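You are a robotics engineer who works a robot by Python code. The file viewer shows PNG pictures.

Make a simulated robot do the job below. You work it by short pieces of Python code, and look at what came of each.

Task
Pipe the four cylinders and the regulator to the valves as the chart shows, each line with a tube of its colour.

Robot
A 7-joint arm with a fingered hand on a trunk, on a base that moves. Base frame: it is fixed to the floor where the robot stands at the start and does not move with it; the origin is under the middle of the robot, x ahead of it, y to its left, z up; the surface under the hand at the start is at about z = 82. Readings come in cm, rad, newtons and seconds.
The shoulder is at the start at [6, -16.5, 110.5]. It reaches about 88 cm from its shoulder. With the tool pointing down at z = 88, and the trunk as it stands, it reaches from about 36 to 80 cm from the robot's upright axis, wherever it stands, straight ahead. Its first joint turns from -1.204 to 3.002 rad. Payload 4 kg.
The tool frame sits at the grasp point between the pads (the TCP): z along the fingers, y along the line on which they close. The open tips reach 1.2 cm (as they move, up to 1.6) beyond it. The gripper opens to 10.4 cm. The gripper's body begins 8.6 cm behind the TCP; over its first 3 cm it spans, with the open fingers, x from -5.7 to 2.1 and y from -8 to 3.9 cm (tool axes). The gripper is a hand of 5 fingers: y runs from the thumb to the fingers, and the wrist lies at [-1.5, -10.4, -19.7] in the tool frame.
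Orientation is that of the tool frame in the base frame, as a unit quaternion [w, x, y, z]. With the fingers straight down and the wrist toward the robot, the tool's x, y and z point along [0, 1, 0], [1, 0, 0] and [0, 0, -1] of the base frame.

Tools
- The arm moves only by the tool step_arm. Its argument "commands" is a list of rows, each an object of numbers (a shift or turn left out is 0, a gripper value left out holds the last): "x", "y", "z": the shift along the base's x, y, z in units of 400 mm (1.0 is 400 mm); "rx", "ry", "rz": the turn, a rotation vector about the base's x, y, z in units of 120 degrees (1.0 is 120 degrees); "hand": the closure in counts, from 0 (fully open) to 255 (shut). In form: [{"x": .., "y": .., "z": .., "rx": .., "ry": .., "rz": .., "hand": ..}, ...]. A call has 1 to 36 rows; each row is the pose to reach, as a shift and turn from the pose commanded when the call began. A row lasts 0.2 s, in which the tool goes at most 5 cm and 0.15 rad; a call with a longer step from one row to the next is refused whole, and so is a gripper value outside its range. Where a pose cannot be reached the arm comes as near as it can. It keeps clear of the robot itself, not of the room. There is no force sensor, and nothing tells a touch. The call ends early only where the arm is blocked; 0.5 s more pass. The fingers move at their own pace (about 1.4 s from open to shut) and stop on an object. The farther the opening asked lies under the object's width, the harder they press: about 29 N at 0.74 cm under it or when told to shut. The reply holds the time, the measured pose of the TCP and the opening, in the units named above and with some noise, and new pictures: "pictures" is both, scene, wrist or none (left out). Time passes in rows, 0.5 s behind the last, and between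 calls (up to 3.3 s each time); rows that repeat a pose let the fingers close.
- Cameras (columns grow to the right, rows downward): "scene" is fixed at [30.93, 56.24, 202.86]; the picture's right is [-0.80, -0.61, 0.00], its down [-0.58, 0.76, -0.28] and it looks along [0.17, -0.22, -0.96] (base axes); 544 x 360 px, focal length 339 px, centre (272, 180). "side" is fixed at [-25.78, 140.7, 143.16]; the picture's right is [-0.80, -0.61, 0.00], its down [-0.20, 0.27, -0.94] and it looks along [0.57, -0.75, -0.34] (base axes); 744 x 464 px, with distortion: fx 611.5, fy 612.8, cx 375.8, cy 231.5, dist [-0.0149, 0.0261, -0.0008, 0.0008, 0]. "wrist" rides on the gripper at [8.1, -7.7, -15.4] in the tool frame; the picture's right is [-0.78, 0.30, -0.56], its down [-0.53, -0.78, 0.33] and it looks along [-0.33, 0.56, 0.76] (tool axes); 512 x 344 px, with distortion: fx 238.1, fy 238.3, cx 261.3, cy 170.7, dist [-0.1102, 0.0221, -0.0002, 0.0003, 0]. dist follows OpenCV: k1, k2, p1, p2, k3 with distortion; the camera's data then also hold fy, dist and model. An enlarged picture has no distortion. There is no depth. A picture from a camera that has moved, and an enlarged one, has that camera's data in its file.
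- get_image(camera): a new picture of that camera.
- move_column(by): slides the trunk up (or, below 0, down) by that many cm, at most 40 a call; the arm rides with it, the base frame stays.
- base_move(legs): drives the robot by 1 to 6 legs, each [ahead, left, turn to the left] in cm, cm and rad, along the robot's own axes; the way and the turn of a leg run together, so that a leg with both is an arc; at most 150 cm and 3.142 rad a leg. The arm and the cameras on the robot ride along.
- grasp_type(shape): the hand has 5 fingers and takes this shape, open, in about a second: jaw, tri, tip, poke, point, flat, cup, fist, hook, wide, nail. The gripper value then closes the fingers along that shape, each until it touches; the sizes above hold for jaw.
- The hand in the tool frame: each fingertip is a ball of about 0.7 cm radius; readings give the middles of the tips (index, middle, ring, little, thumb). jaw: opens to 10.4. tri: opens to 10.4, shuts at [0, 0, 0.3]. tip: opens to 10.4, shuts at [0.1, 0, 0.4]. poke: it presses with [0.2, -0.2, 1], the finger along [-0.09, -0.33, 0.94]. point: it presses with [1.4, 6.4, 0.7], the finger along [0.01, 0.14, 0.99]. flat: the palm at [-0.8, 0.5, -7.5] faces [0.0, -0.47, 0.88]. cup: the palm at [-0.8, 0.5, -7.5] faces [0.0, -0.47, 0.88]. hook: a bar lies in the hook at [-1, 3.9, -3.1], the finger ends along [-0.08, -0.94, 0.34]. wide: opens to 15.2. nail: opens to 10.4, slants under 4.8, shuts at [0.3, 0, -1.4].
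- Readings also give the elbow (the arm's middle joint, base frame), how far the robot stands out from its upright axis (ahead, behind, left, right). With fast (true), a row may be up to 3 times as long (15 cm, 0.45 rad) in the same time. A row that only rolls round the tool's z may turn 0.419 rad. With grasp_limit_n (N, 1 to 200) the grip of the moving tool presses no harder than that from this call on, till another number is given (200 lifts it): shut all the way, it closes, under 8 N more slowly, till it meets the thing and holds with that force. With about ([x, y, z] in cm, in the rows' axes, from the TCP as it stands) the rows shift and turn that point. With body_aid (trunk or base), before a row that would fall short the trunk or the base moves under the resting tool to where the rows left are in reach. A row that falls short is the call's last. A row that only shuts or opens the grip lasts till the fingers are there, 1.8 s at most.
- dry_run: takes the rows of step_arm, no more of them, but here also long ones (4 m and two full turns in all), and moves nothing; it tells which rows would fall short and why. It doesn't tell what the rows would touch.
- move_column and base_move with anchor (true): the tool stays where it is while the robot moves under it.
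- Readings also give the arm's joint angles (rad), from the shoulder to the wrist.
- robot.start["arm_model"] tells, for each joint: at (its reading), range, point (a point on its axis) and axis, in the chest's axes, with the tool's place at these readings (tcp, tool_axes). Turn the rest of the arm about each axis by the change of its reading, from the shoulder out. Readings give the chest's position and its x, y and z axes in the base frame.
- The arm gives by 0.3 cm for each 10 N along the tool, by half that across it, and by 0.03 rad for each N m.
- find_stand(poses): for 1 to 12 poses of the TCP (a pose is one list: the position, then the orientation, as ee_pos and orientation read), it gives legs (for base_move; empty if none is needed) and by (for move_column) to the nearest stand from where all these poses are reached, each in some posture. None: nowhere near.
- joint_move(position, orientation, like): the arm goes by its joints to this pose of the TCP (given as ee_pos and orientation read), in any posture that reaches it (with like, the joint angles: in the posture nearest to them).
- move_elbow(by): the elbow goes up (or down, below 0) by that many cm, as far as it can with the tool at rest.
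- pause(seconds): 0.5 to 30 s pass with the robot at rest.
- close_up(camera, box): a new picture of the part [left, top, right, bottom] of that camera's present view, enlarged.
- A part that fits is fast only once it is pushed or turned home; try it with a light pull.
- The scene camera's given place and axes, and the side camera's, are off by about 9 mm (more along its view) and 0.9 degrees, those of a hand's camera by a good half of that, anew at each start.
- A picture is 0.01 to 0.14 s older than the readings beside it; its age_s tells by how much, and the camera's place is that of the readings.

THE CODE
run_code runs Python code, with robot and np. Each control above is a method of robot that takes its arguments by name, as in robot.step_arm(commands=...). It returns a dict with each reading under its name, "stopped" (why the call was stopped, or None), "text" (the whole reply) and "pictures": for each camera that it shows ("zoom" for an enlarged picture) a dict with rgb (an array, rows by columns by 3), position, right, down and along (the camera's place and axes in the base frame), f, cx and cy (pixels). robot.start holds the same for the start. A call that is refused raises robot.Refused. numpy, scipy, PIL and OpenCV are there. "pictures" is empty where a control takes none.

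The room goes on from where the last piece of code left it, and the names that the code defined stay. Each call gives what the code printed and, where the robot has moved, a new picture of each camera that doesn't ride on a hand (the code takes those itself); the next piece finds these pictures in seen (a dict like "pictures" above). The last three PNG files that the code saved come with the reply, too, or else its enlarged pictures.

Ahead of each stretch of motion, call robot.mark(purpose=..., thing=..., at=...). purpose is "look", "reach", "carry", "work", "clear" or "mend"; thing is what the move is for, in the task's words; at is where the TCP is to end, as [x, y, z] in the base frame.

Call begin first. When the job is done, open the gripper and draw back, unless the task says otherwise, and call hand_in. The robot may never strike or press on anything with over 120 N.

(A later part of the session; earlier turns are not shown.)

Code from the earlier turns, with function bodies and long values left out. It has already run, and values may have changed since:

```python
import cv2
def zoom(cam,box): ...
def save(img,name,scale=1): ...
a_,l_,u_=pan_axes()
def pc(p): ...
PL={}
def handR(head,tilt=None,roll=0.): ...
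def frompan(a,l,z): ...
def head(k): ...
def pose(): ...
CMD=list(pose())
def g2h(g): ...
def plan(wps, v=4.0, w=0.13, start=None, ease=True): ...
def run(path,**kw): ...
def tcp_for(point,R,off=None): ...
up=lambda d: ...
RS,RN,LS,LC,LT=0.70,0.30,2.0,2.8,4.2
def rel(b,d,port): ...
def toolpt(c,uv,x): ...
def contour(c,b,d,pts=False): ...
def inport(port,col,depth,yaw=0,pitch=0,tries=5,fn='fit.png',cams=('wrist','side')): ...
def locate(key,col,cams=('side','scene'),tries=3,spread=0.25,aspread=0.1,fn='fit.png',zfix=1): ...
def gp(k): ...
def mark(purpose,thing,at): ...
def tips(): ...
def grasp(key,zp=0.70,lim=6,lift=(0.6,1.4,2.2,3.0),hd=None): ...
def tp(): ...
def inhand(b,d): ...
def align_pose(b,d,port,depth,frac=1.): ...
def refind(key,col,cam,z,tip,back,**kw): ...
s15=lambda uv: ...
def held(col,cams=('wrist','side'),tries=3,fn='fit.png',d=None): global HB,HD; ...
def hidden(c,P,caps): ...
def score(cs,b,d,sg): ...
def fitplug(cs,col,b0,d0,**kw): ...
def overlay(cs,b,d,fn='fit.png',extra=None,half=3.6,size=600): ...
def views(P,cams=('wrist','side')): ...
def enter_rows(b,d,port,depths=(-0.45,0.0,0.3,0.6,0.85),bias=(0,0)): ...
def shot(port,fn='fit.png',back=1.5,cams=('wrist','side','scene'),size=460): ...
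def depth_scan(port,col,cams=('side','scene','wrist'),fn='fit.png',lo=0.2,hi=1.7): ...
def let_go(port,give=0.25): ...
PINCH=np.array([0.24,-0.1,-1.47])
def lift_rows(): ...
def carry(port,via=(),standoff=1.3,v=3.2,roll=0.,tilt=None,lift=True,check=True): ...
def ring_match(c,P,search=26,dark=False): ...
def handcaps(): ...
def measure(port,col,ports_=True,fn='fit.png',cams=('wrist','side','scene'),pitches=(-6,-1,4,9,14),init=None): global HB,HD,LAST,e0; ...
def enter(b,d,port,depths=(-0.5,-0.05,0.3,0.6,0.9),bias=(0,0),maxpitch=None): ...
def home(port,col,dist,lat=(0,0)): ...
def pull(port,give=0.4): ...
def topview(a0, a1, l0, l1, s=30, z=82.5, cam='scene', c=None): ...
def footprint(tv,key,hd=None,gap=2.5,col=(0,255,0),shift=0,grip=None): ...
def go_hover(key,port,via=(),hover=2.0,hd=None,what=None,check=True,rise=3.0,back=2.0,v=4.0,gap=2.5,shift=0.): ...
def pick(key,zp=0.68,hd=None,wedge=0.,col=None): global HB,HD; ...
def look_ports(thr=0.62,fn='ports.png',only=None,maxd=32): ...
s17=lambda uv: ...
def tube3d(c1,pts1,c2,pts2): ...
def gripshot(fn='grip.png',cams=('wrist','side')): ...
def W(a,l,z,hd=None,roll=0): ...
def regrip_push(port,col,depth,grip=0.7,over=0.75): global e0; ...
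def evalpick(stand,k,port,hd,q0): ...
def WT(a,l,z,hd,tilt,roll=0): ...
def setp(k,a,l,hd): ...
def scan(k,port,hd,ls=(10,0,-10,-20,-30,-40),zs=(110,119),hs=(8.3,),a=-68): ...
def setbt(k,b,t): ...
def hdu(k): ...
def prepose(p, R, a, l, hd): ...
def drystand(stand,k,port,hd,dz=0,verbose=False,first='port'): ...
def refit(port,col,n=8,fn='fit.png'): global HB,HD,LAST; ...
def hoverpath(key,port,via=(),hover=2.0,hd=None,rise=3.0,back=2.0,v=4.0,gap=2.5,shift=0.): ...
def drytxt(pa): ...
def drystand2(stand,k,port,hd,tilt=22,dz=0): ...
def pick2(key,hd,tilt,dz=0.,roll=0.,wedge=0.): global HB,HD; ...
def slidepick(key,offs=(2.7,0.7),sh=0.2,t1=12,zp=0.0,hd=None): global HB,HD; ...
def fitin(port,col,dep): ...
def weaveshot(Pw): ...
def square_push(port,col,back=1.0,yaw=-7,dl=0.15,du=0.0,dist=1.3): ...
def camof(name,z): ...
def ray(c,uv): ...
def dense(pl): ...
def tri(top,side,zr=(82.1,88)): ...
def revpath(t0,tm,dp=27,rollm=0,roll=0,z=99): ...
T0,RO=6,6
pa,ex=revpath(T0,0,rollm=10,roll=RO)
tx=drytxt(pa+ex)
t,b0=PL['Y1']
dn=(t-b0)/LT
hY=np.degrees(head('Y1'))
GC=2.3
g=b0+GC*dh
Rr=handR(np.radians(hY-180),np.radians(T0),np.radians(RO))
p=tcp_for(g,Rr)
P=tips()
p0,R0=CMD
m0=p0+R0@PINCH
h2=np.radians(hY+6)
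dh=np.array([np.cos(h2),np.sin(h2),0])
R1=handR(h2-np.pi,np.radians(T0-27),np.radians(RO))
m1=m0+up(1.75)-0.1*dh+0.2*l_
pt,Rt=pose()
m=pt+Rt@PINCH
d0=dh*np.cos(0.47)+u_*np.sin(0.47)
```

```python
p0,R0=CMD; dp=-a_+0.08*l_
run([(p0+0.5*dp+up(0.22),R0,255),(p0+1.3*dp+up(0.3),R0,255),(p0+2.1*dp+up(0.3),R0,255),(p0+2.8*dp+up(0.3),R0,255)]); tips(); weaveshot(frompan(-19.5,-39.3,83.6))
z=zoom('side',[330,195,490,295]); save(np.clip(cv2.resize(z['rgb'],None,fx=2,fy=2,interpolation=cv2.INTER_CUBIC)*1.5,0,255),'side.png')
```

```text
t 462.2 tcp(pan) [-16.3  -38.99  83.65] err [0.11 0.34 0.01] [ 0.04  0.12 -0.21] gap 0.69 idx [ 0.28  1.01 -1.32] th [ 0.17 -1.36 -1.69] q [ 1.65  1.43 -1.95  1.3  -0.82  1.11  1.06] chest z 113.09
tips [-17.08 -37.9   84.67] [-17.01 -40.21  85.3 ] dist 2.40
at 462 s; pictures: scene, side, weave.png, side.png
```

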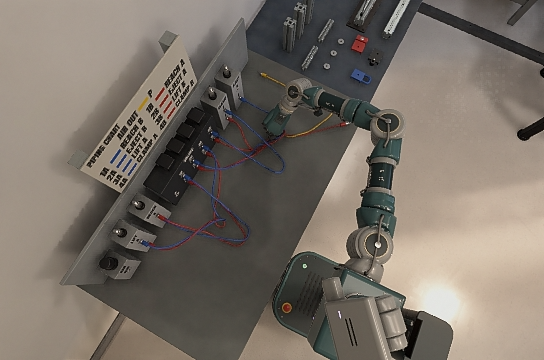

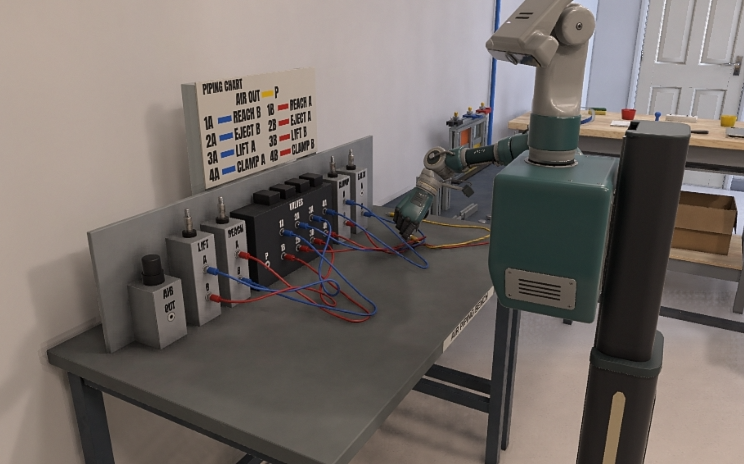

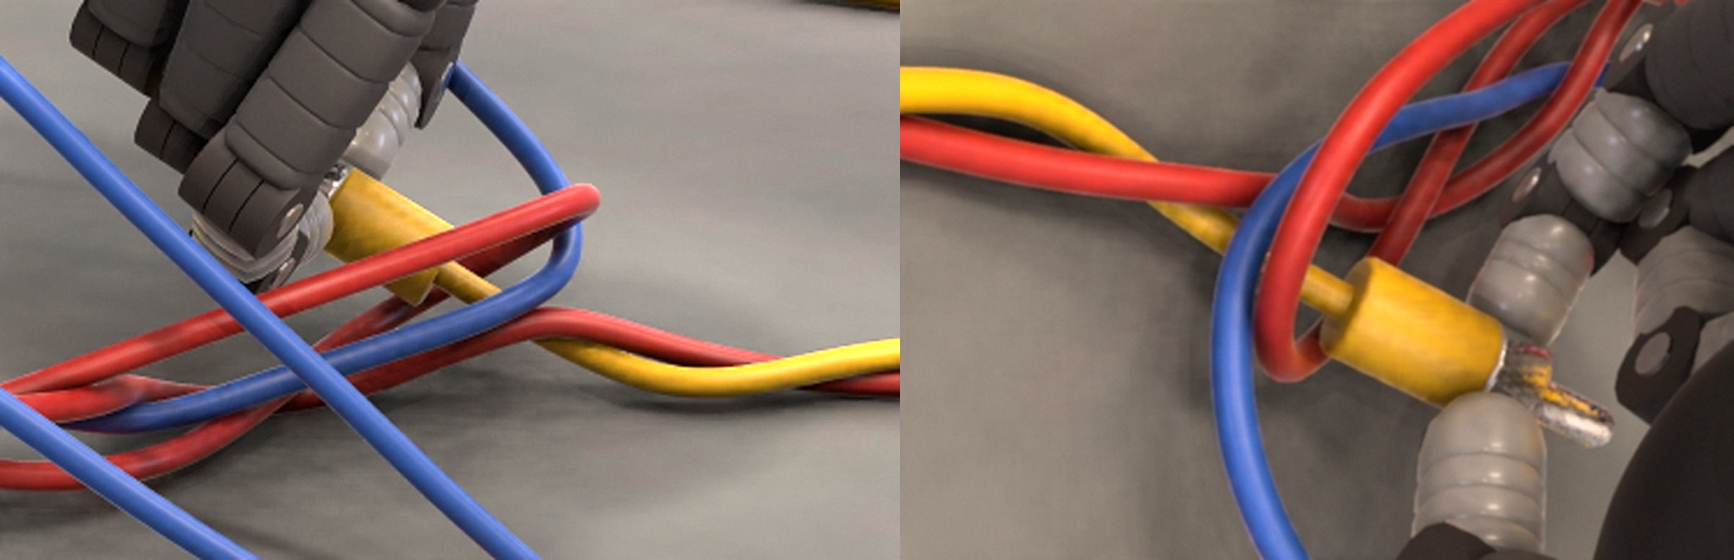

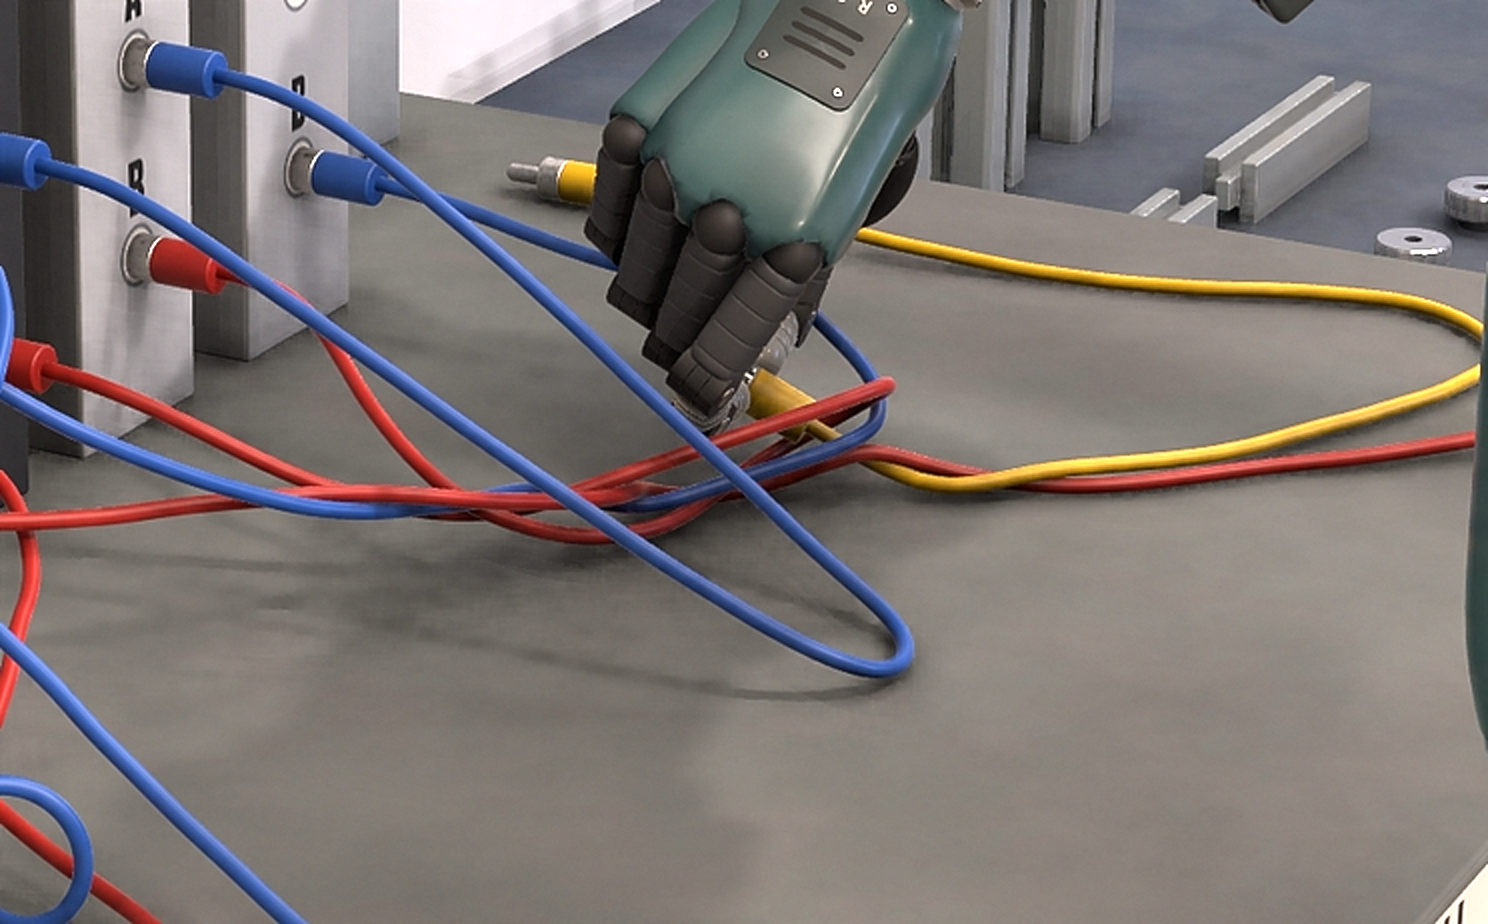

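```python
p0,R0=CMD; m0=p0+R0@PINCH; rows=[]
for s,pit,dz in [(0.5,24,-0.25),(1.0,19,-0.65),(1.45,15,-0.95),(1.9,13,-1.1)]:
    R1=handR(h2-np.pi,np.radians(T0-pit-2),np.radians(RO-2)); rows.append((tcp_for(m0+s*dp+up(dz),R1),R1,255))
print(drytxt(rows)); run(rows); tips(); weaveshot(frompan(-20.5,-39.0,83.6))
z=zoom('side',[330,195,490,295]); save(np.clip(cv2.resize(z['rgb'],None,fx=2,fy=2,interpolation=cv2.INTER_CUBIC)*1.5,0,255),'side.png')
```

```text
ok
t 463.4 tcp(pan) [-18.43 -38.93  82.38] err [ 0.18  0.23 -0.03] [ 0.01 -0.07  0.31] gap 0.69 idx [ 0.28  1.01 -1.32] th [ 0.11 -1.31 -1.66] q [ 1.63  1.36 -1.97  1.2  -0.81  1.28  1.16] chest z 113.1
tips [-18.97 -37.86  83.57] [-18.74 -40.14  84.09] dist 2.35
at 463 s; pictures: scene, side, weave.png, side.png
```

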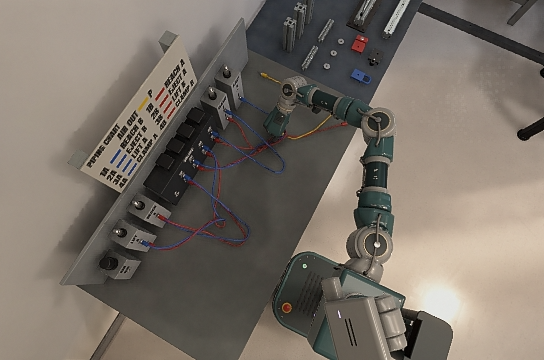

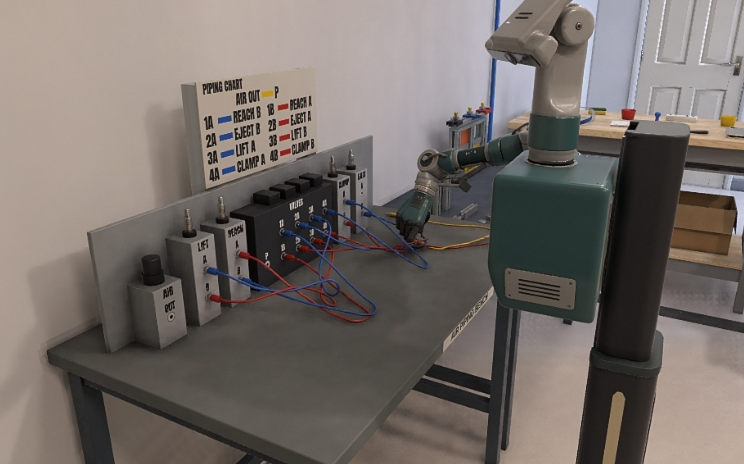

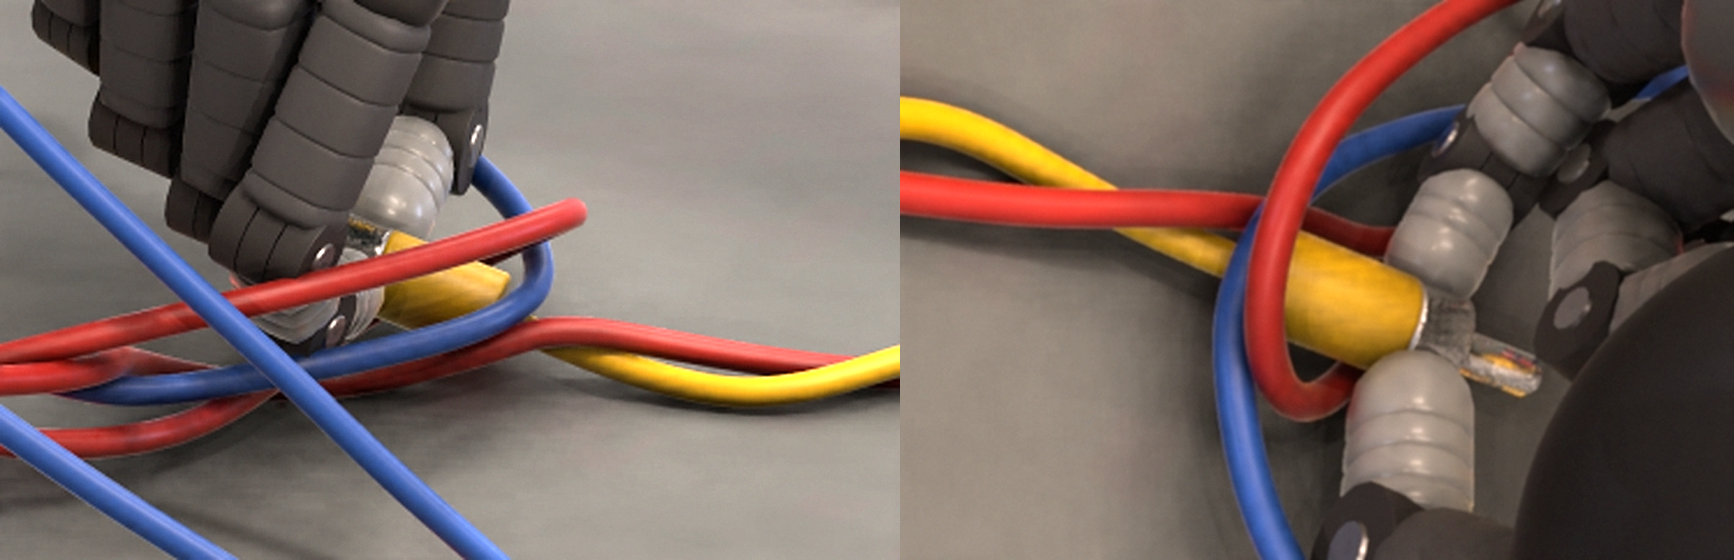

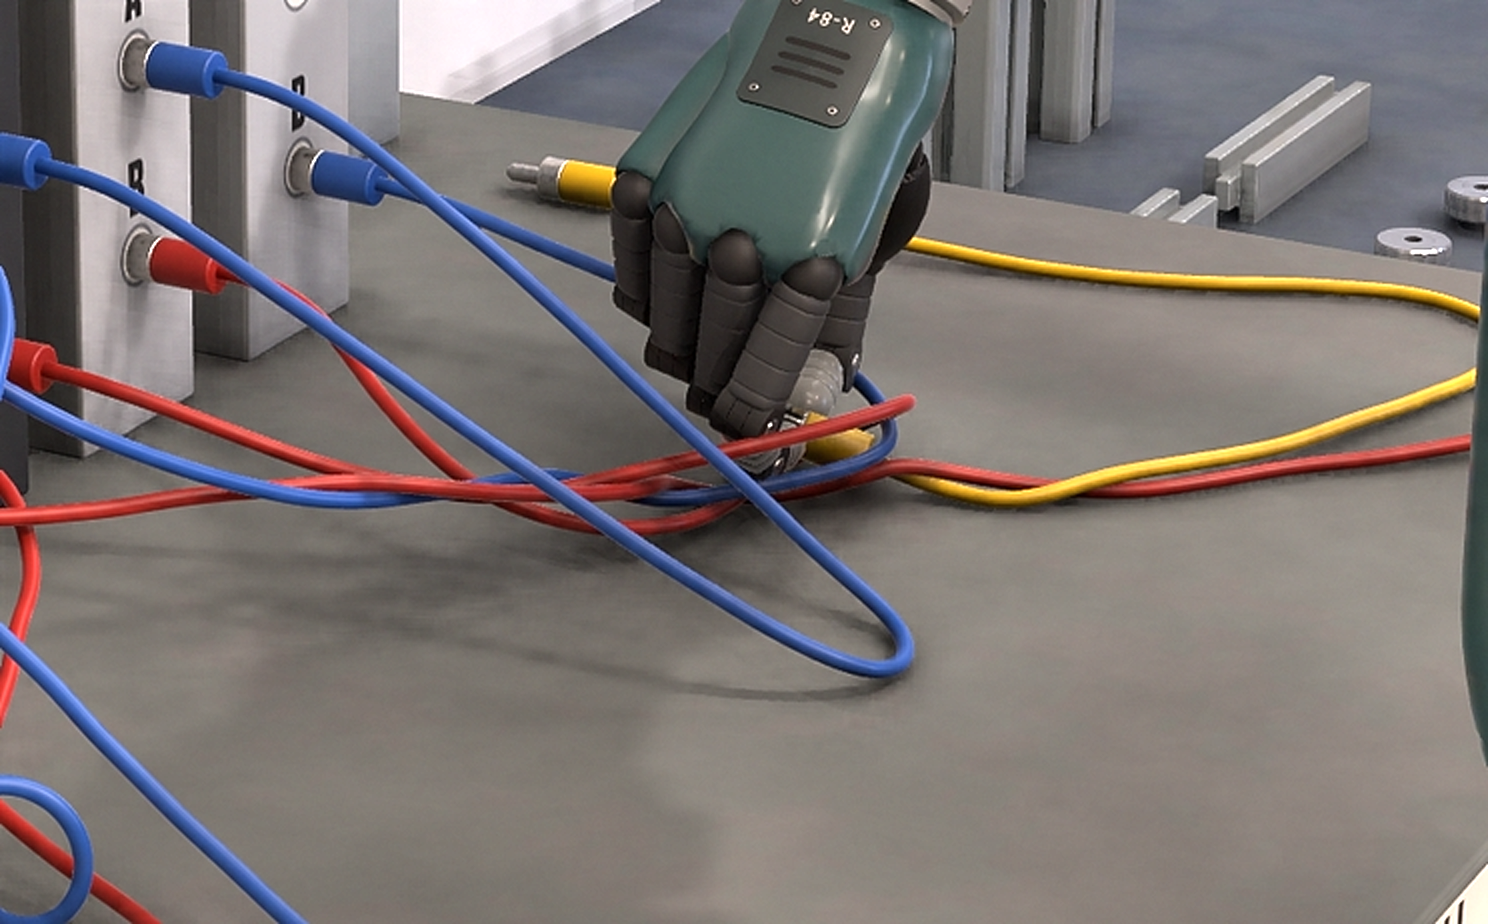

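```python
p0,R0=CMD; m0=p0+R0@PINCH; rows=[]
for s,pit,dz in [(-0.1,20,0.0),(-0.05,27,0.0),(0.55,28,0.0),(1.2,28,0.0)]:
    R1=handR(h2-np.pi,np.radians(T0-pit-2),np.radians(RO-2)); rows.append((tcp_for(m0+s*dp+up(dz),R1),R1,255))
print(drytxt(rows)); run(rows); tips(); weaveshot(frompan(-21.5,-39.0,83.4))
z=zoom('side',[330,195,490,295]); save(np.clip(cv2.resize(z['rgb'],None,fx=2,fy=2,interpolation=cv2.INTER_CUBIC)*1.5,0,255),'side.png')
```

```text
ok
t 464.5 tcp(pan) [-19.29 -38.55  82.53] err [ 0.14  0.49 -0.05] [-0.2   0.34 -0.06] gap 0.72 idx [ 0.28  1.01 -1.32] th [ 0.11 -1.31 -1.66] q [ 1.59  1.53 -1.93  1.41 -0.79  1.05  0.99] chest z 113.1
tips [-20.12 -37.49  83.55] [-20.   -39.78  84.1 ] dist 2.35
at 465 s; pictures: scene, side, weave.png, side.png
```

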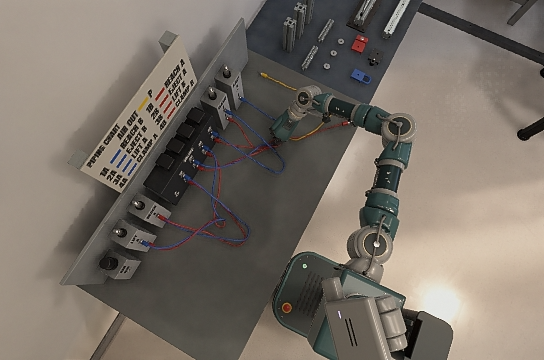

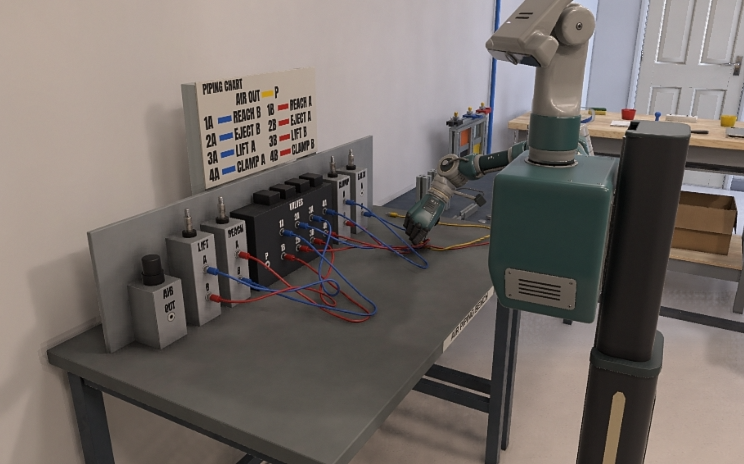

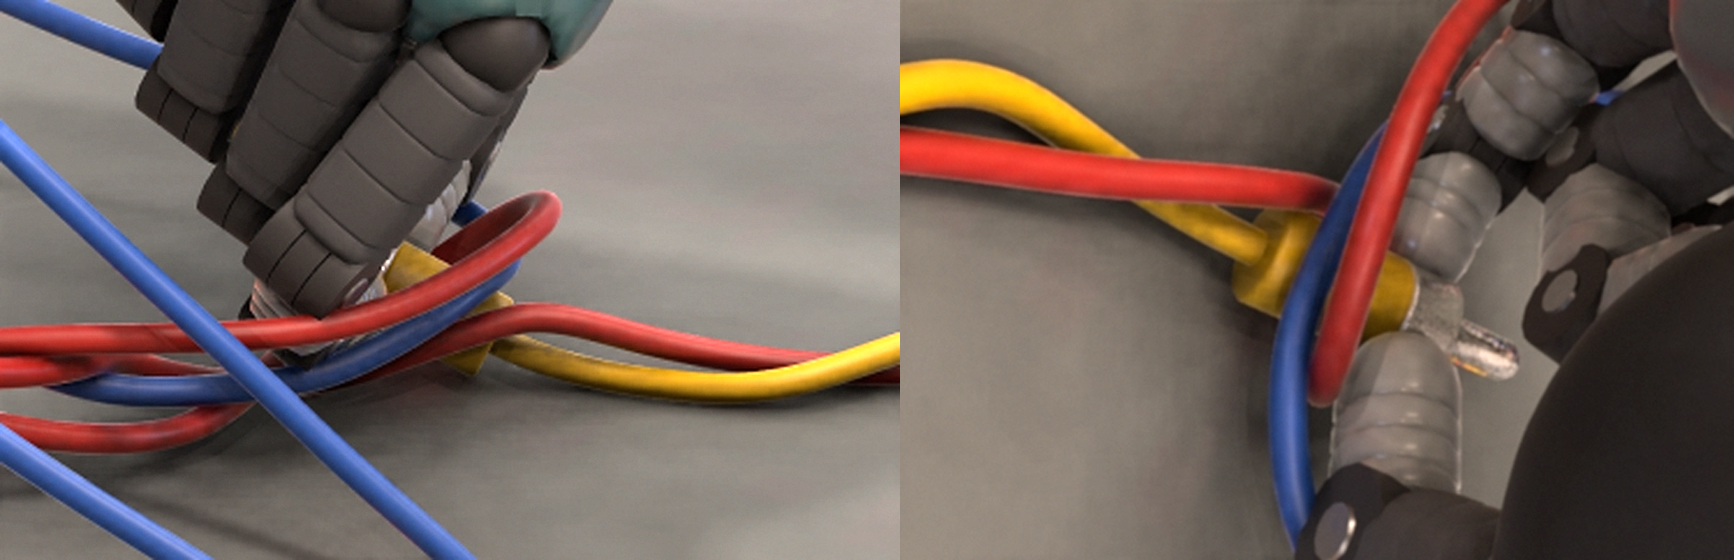

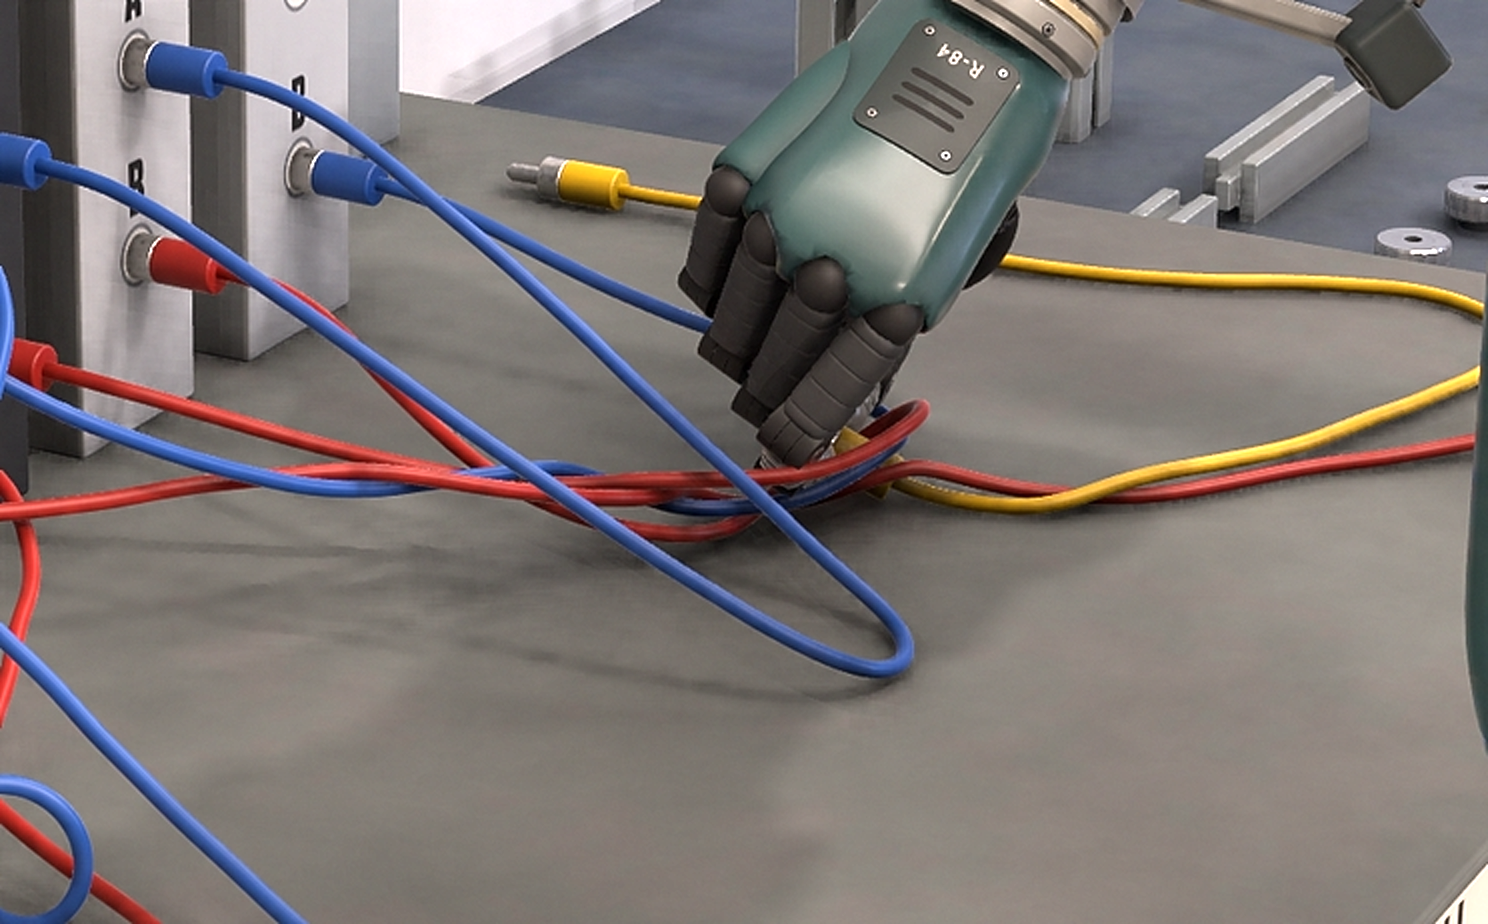

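```python
p0,R0=CMD; m0=p0+R0@PINCH; hh=g2h(2.0); R1=handR(h2-np.pi,np.radians(-10),np.radians(RO))
rows=[(p0,R0,hh),(p0+0.5*a_+up(0.3),R0,hh),(p0+1.6*a_+up(1.0),R0,hh),(tcp_for(m0+3*a_+up(2.6),handR(h2-np.pi,np.radians(-17),np.radians(RO))),handR(h2-np.pi,np.radians(-17),np.radians(RO)),hh),(tcp_for(m0+3.8*a_+up(5.0),R1),R1,hh)]
mark('clear','yellow plug, fed through the loop',rows[-1][0])
print(drytxt(rows)); run(rows); weaveshot(frompan(-21,-39.0,83.4))
tv=topview(-48,4,-70,-20,s=22); save(tv[0],'top.png',1.0)
```

```text
ok
t 466.6 tcp(pan) [-15.89 -38.69  87.29] err [ 0.06  0.41 -0.13] [-0.05  0.17 -0.02] gap 1.9 idx [ 0.29  1.68 -1.38] th [ 0.16 -1.73 -1.5 ] q [ 1.71  1.33 -1.92  1.18 -0.89  1.35  1.24] chest z 113.35
at 467 s; pictures: scene, side, weave.png, top.png
```

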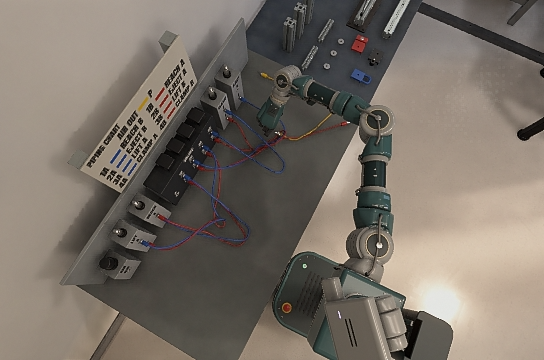

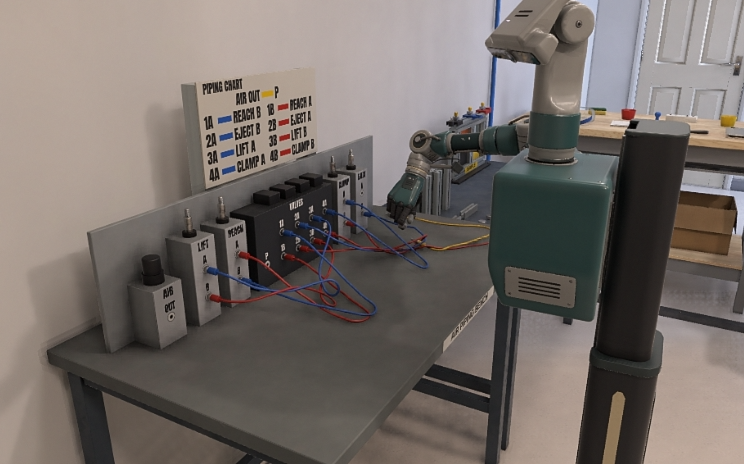

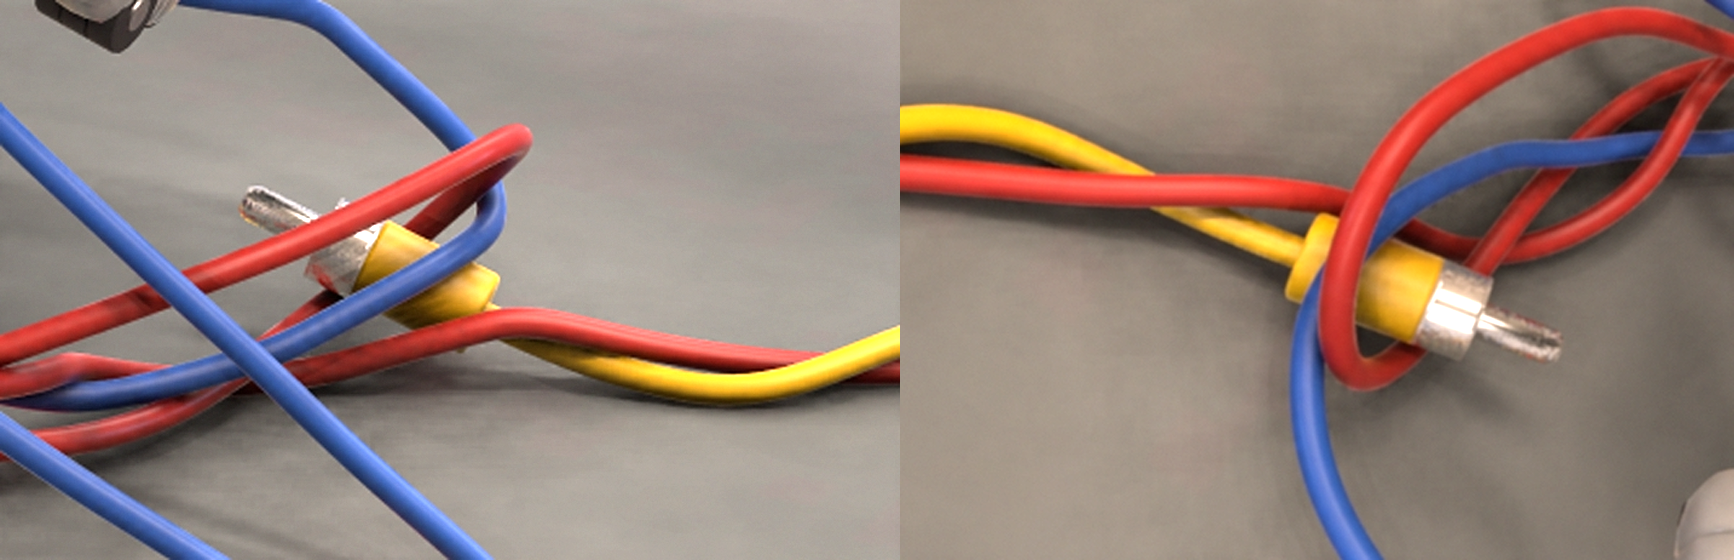

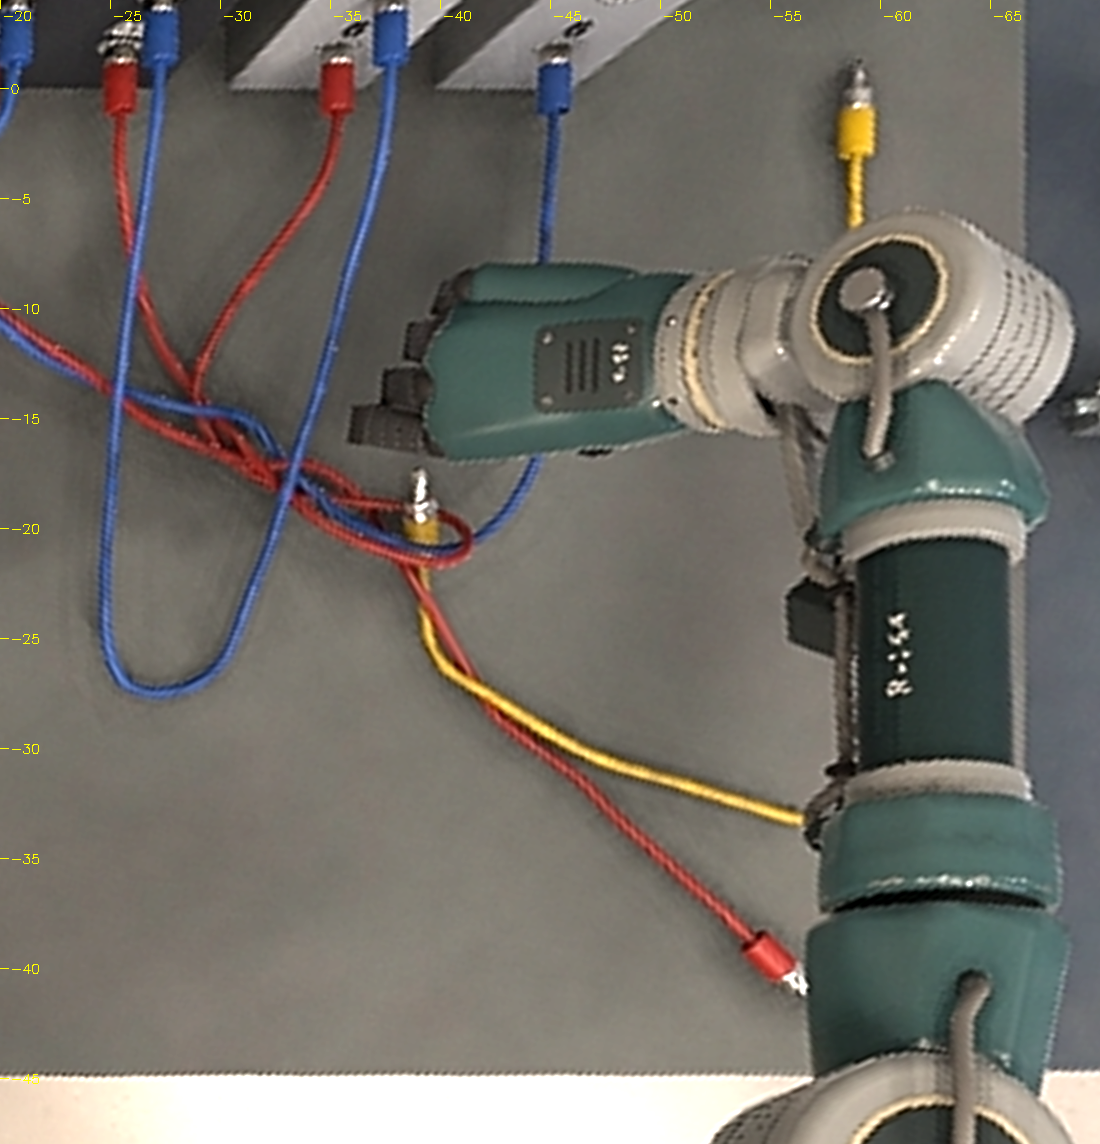

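```python
locate('Y2','Y',fn='fit.png')
Rg=handR(head('Y2')); pg=tcp_for(gp('Y2'),Rg)
pa=plan([WT(-17,-41,95,-145,-5,10),WT(-17,-47,97,-90,3,10),WT(-11,-55,95,-30,16,3),(pg+up(5)-0.8*a_,Rg,g2h(2.4)),(pg+up(2),Rg,g2h(2.4))]); PA=pa
print(len(pa),drytxt(pa))
for q,R,_ in pa[::3]: print(pc(q+R@PINCH).round(1),'wrist',pc(q+R@np.array([-1.5,-10.4,-19.7])).round(1),'cam',pc(q+R@np.array([8.1,-7.7,-15.4])).round(1))
for end,hd in [((-78,-48,104),-110),((-80,-55,104),-110),((-76,-44,110),-110),((-80,-52,102),-140),((-78,-48,104),-80),((-84,-52,104),-120)]:
    pb=plan([WT(-8,-60,92,0,22),WT(-32,-65,100,hd*0.45,22),WT(-58,-60,104,hd*0.85,22),WT(*end,hd,22),WT(-52,-38,106,hd*0.6,22),WT(-34,-16,103,-25,22),WT(-14,0,96,5,22,7),WT(-4.7,0,87.5,8.3,22,7)],start=(pg,Rg))
    print(end,hd,np.round(np.linalg.norm(frompan(*end)-frompan(-22,-39,83)),1),len(pb),drytxt(pa[::3]+[(pg,Rg,255)]+pb[::2]))
```

```text
Y2 score 42 back [ -3.17 -58.72  82.7 ] head 7.8 pitch 0.0
26 ok
[-16.6 -39.3  90.1] wrist [-16.9 -47.5 109.5] cam [-25.9 -46.5 103.4]
[-17.  -41.1  95.1] wrist [-13.5 -47.1 114.9] cam [-22.5 -50.  109.5]
[-17.1 -43.4  96.3] wrist [-11.2 -46.7 116.2] cam [-18.6 -52.9 111.2]
[-17.1 -46.   96.9] wrist [ -9.9 -45.8 116.7] cam [-14.6 -54.5 112.3]
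[-16.5 -48.7  96.9] wrist [ -9.8 -44.3 116.3] cam [-11.  -54.5 112.7]
[-14.4 -51.8  96.3] wrist [ -9.8 -43.4 115. ] cam [ -7.3 -53.7 112.4]
[-11.4 -54.7  95.2] wrist [-10.3 -43.4 112.9] cam [ -4.2 -52.3 111.2]
[ -7.2 -57.2  92.6] wrist [-11.2 -45.5 109.6] cam [ -2.2 -51.5 108.6]
[ -2.8 -58.8  86.4] wrist [-11.1 -48.4 102.7] cam [ -0.6 -51.2 102.3]
(-78, -48, 104) -110 60.5 49 would fall short: row 21, 22, 23, 24, 25, 27, 28, 29, 30, 32, 33, 34, 35 (row 21: joint 2, 6 at its end (1 is at the shoulder); short by 1.0 cm and 0.017 rad; another posture of the arm reaches the last pose; with body_aid the rob
(-80, -55, 104) -110 63.7 50 would fall short: row 22, 23, 24, 25, 26, 28, 29, 30, 33, 34, 35 (row 22: joint 2, 6 at its end (1 is at the shoulder); short by 6.8 cm and 0.122 rad; another posture of the arm reaches the last pose; with body_aid the robot looks
(-76, -44, 110) -110 60.6 48 would fall short: row 21, 22, 23, 24, 25, 27, 28, 29, 32, 33, 34 (row 21: joint 2, 6 at its end (1 is at the shoulder); short by 3.8 cm and 0.035 rad; another posture of the arm reaches the last pose; with body_aid the robot looks
(-80, -52, 102) -140 62.4 53 would fall short: row 9, 10, 11, 12, 13, 14, 15, 16, 17, 18, 19 (row 9: joint 6 at its end (1 is at the shoulder); short by 2.7 cm and 0.105 rad; another posture of the arm reaches the last pose; with body_aid the robot looks for 
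(-78, -48, 104) -80 60.5 48 would fall short: row 21, 22, 23, 24, 25, 26, 27, 28, 29, 30, 31, 32, 33, 34 (row 21: joint 2, 6 at its end (1 is at the shoulder); short by 7.2 cm and 0.052 rad; another posture of the arm reaches the last pose; with body_aid the
(-84, -52, 104) -120 66.7 52 would fall short: row 22, 23, 24, 25, 26, 27, 29, 30, 34, 35, 36 (row 22: joint 2, 6 at its end (1 is at the shoulder); short by 4.7 cm and 0.035 rad; another posture of the arm reaches the last pose; with body_aid the robot looks
at 467 s; pictures: scene, side, fit.png
```

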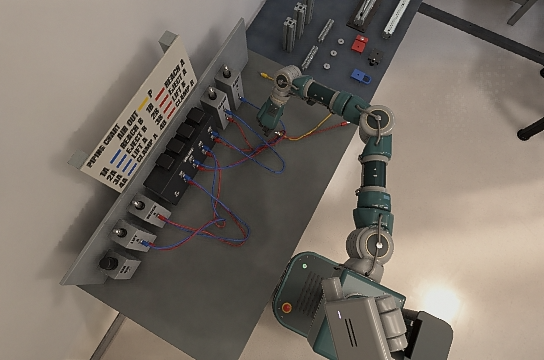

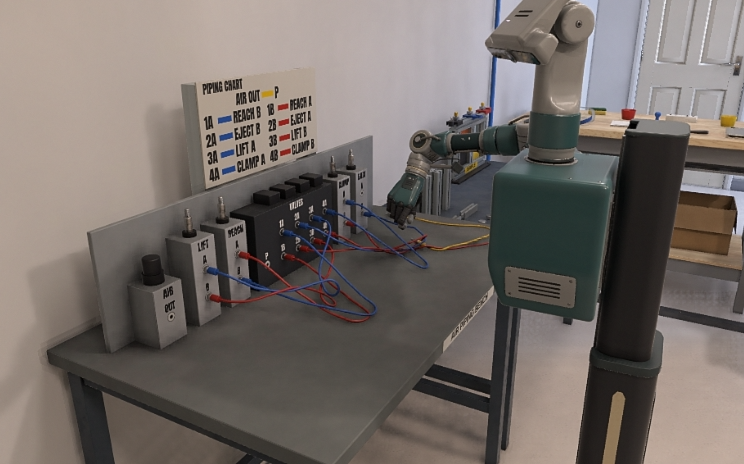

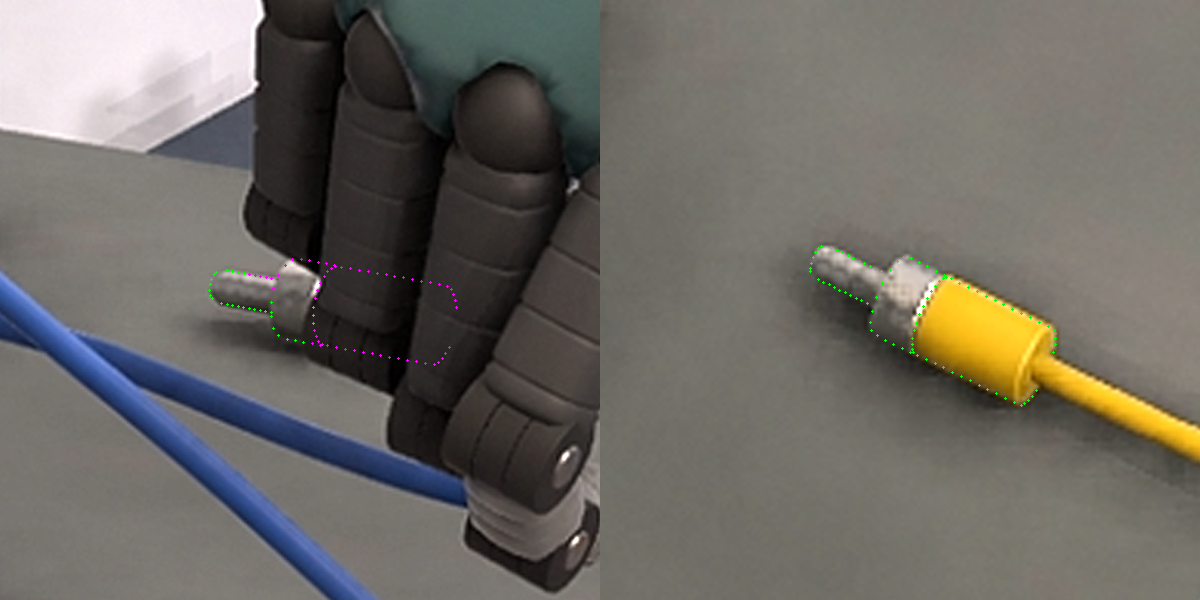

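```python
mark('reach','yellow tube for P',pg); run(PA); tips(); locate('Y2','Y',cams=('wrist','side'),fn='fit.png')
def trypull(end,hd,tilt=22,roll=0,mid=None,back=True,start=None):
    pb=plan([WT(-8,-60,92,0,22),WT(-32,-64,100,hd*0.4,22,roll*0.4),WT(*(mid or (-56,-60,(end[2]+100)/2+1)),hd*0.8,tilt,roll*0.8),WT(*end,hd,tilt,roll)],start=start or CMD)
    n=len(pb); t=drytxt(pb); import re
    m=re.search(r'\(row (\d+): ([^;(]*)\S*[^;]*; short by ([\d.]+) cm and ([\d.]+)',t)
    return 'ok' if t=='ok' else ('%s/%d %s %s %s'%(m.group(1),n,m.group(2),m.group(3),m.group(4)) if m else t[:80])
for end in [(-78,-50,104),(-80,-60,102),(-74,-48,114),(-68,-48,124),(-76,-58,112)]:
    print(end,np.round(np.linalg.norm(frompan(*end)-frompan(-22,-39,83)),1),[(hd,ti,trypull(end,hd,ti)) for hd,ti in ((-60,22),(-100,35),(-140,35),(-170,30))])
```

```text
t 473.0 tcp(pan) [ -1.68 -58.65  83.16] err [ 0.33  0.23 -0.09] [ 0.   -0.08  0.01] gap 2.31 idx [ 0.12  1.83 -1.36] th [ 0.22 -1.88 -1.44] q [ 1.52  0.97 -2.08  0.63 -1.85  0.79 -1.38] chest z 113.31
tips [ -2.1  -60.47  84.47] [ -2.01 -56.76  84.58] dist 3.71
Y2 score 54 back [ -3.22 -58.74  82.7 ] head 8.0 pitch 0.0
(-78, -50, 104) 60.8 [(-60, 22, '19/23 joint 2, 6 at its end  2.2 0.017'), (-100, 35, '20/23 joint 2, 6 at its end  1.1 0.017'), (-140, 35, '24/25 joint 2, 6 at its end  0.8 0.017'), (-170, 30, '13/28 joint 3, 6 at its end  1.6 0.07')]
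(-80, -60, 102) 64.5 [(-60, 22, '19/23 joint 2, 6 at its end  1.1 0.0'), (-100, 35, '21/23 joint 2, 6 at its end  1.5 0.017'), (-140, 35, 'ok'), (-170, 30, '13/28 joint 3, 6 at its end  1.5 0.07')]
(-74, -48, 114) 61.2 [(-60, 22, '19/22 joint 2, 6 at its end  3.4 0.035'), (-100, 35, '20/23 joint 2, 6 at its end  2.0 0.035'), (-140, 35, '23/25 joint 2, 6 at its end  1.3 0.017'), (-170, 30, '13/28 joint 3, 6 at its end  1.3 0.052')]
(-68, -48, 124) 62.3 [(-60, 22, '19/22 joint 2, 6 at its end  1.3 0.017'), (-100, 35, '20/23 joint 2, 6 at its end  2.3 0.035'), (-140, 35, '21/24 joint 2, 6 at its end  0.6 0.017'), (-170, 30, '13/27 joint 3, 6 at its end  2.1 0.087')]
(-76, -58, 112) 64.2 [(-60, 22, '20/22 joint 2, 6 at its end  3.5 0.035'), (-100, 35, '20/22 joint 2, 6 at its end  0.8 0.017'), (-140, 35, 'ok'), (-170, 30, '13/27 joint 3, 6 at its end  1.8 0.087')]
at 473 s; pictures: scene, side, fit.png
```

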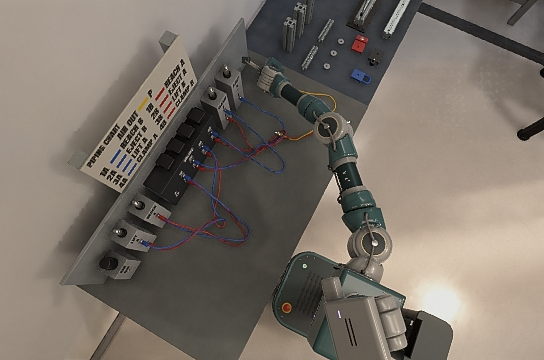

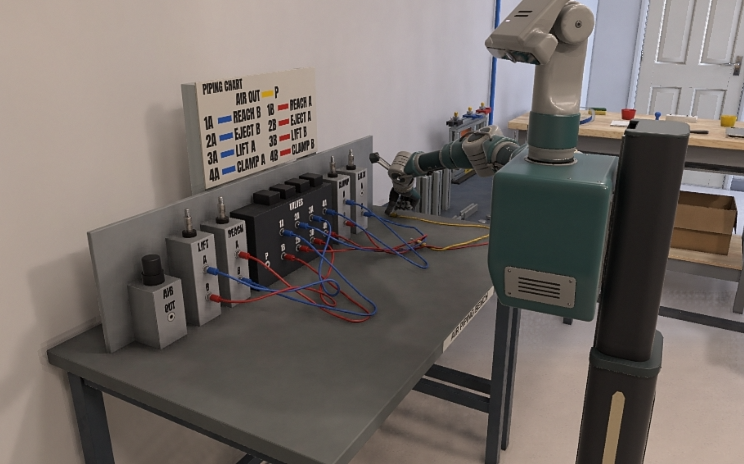

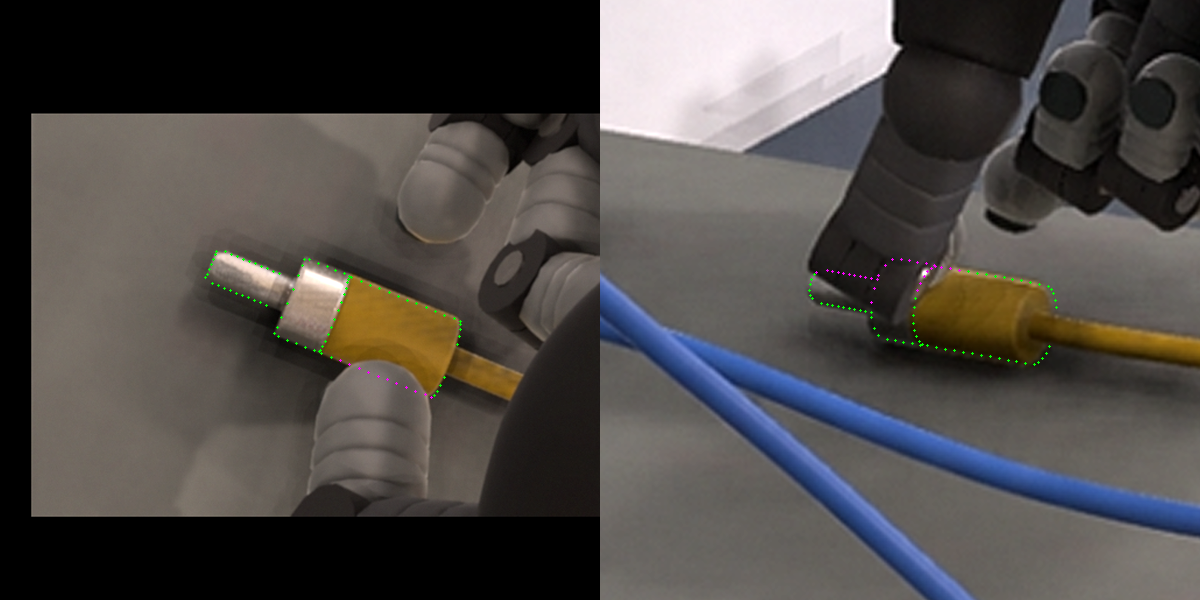

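```python
dist=pick('Y2',col='Y')
pa=lift_rows(); pa+=plan([WT(-6,-59,95,5,24),WT(-18,-61,109,-25,30),WT(-42,-64,114,-80,35),WT(-61,-63,110,-120,35),WT(-70,-61,106,-135,35)],start=pa[-1][:2],v=3.6)
ex=plan([WT(-82,-60,102,-142,35)],start=pa[-1][:2]); tx=drytxt(pa+ex); print(len(pa),tx,np.linalg.norm(frompan(-70,-61,106)-frompan(-22,-39,83)))
if 2.15<dist<2.75 and tx=='ok':
    mark('carry','yellow tube, drawn out of the bundle',pa[-1][0]); run(pa,grasp_limit_n=15); tips()
    z=zoom('side',[330,170,530,295]); save(np.clip(cv2.resize(z['rgb'],None,fx=2,fy=2,interpolation=cv2.INTER_CUBIC)*1.5,0,255),'side.png')
    tv=topview(-52,4,-72,-20,s=20); save(tv[0],'top.png',1.0)
```

```text
t 475.3 tcp(pan) [ -2.13 -58.66  81.25] err [-0.06  0.17  0.02] [ 0.   -0.08 -0.2 ] gap 1.09 idx [ 0.31  1.13 -1.41] th [ 0.32 -1.36 -1.64] q [ 1.47  0.96 -2.08  0.62 -1.85  0.75 -1.35] chest z 113.25
tips [ -2.38 -59.79  82.67] [ -2.44 -57.3   82.89] dist 2.50
28 would fall short: row 15, 16, 17, 18, 19, 20, 21, 22, 23, 24, 25, 26, 27, 28, 29, 30, 31, 32, 33 (row 15: joint 3, 6 at its end (1 is at the shoulder); short by 1.2 cm and 0.035 rad; another posture of the arm reaches the last pos 57.59340239992772
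at 475 s; pictures: scene, side, grip.png
```

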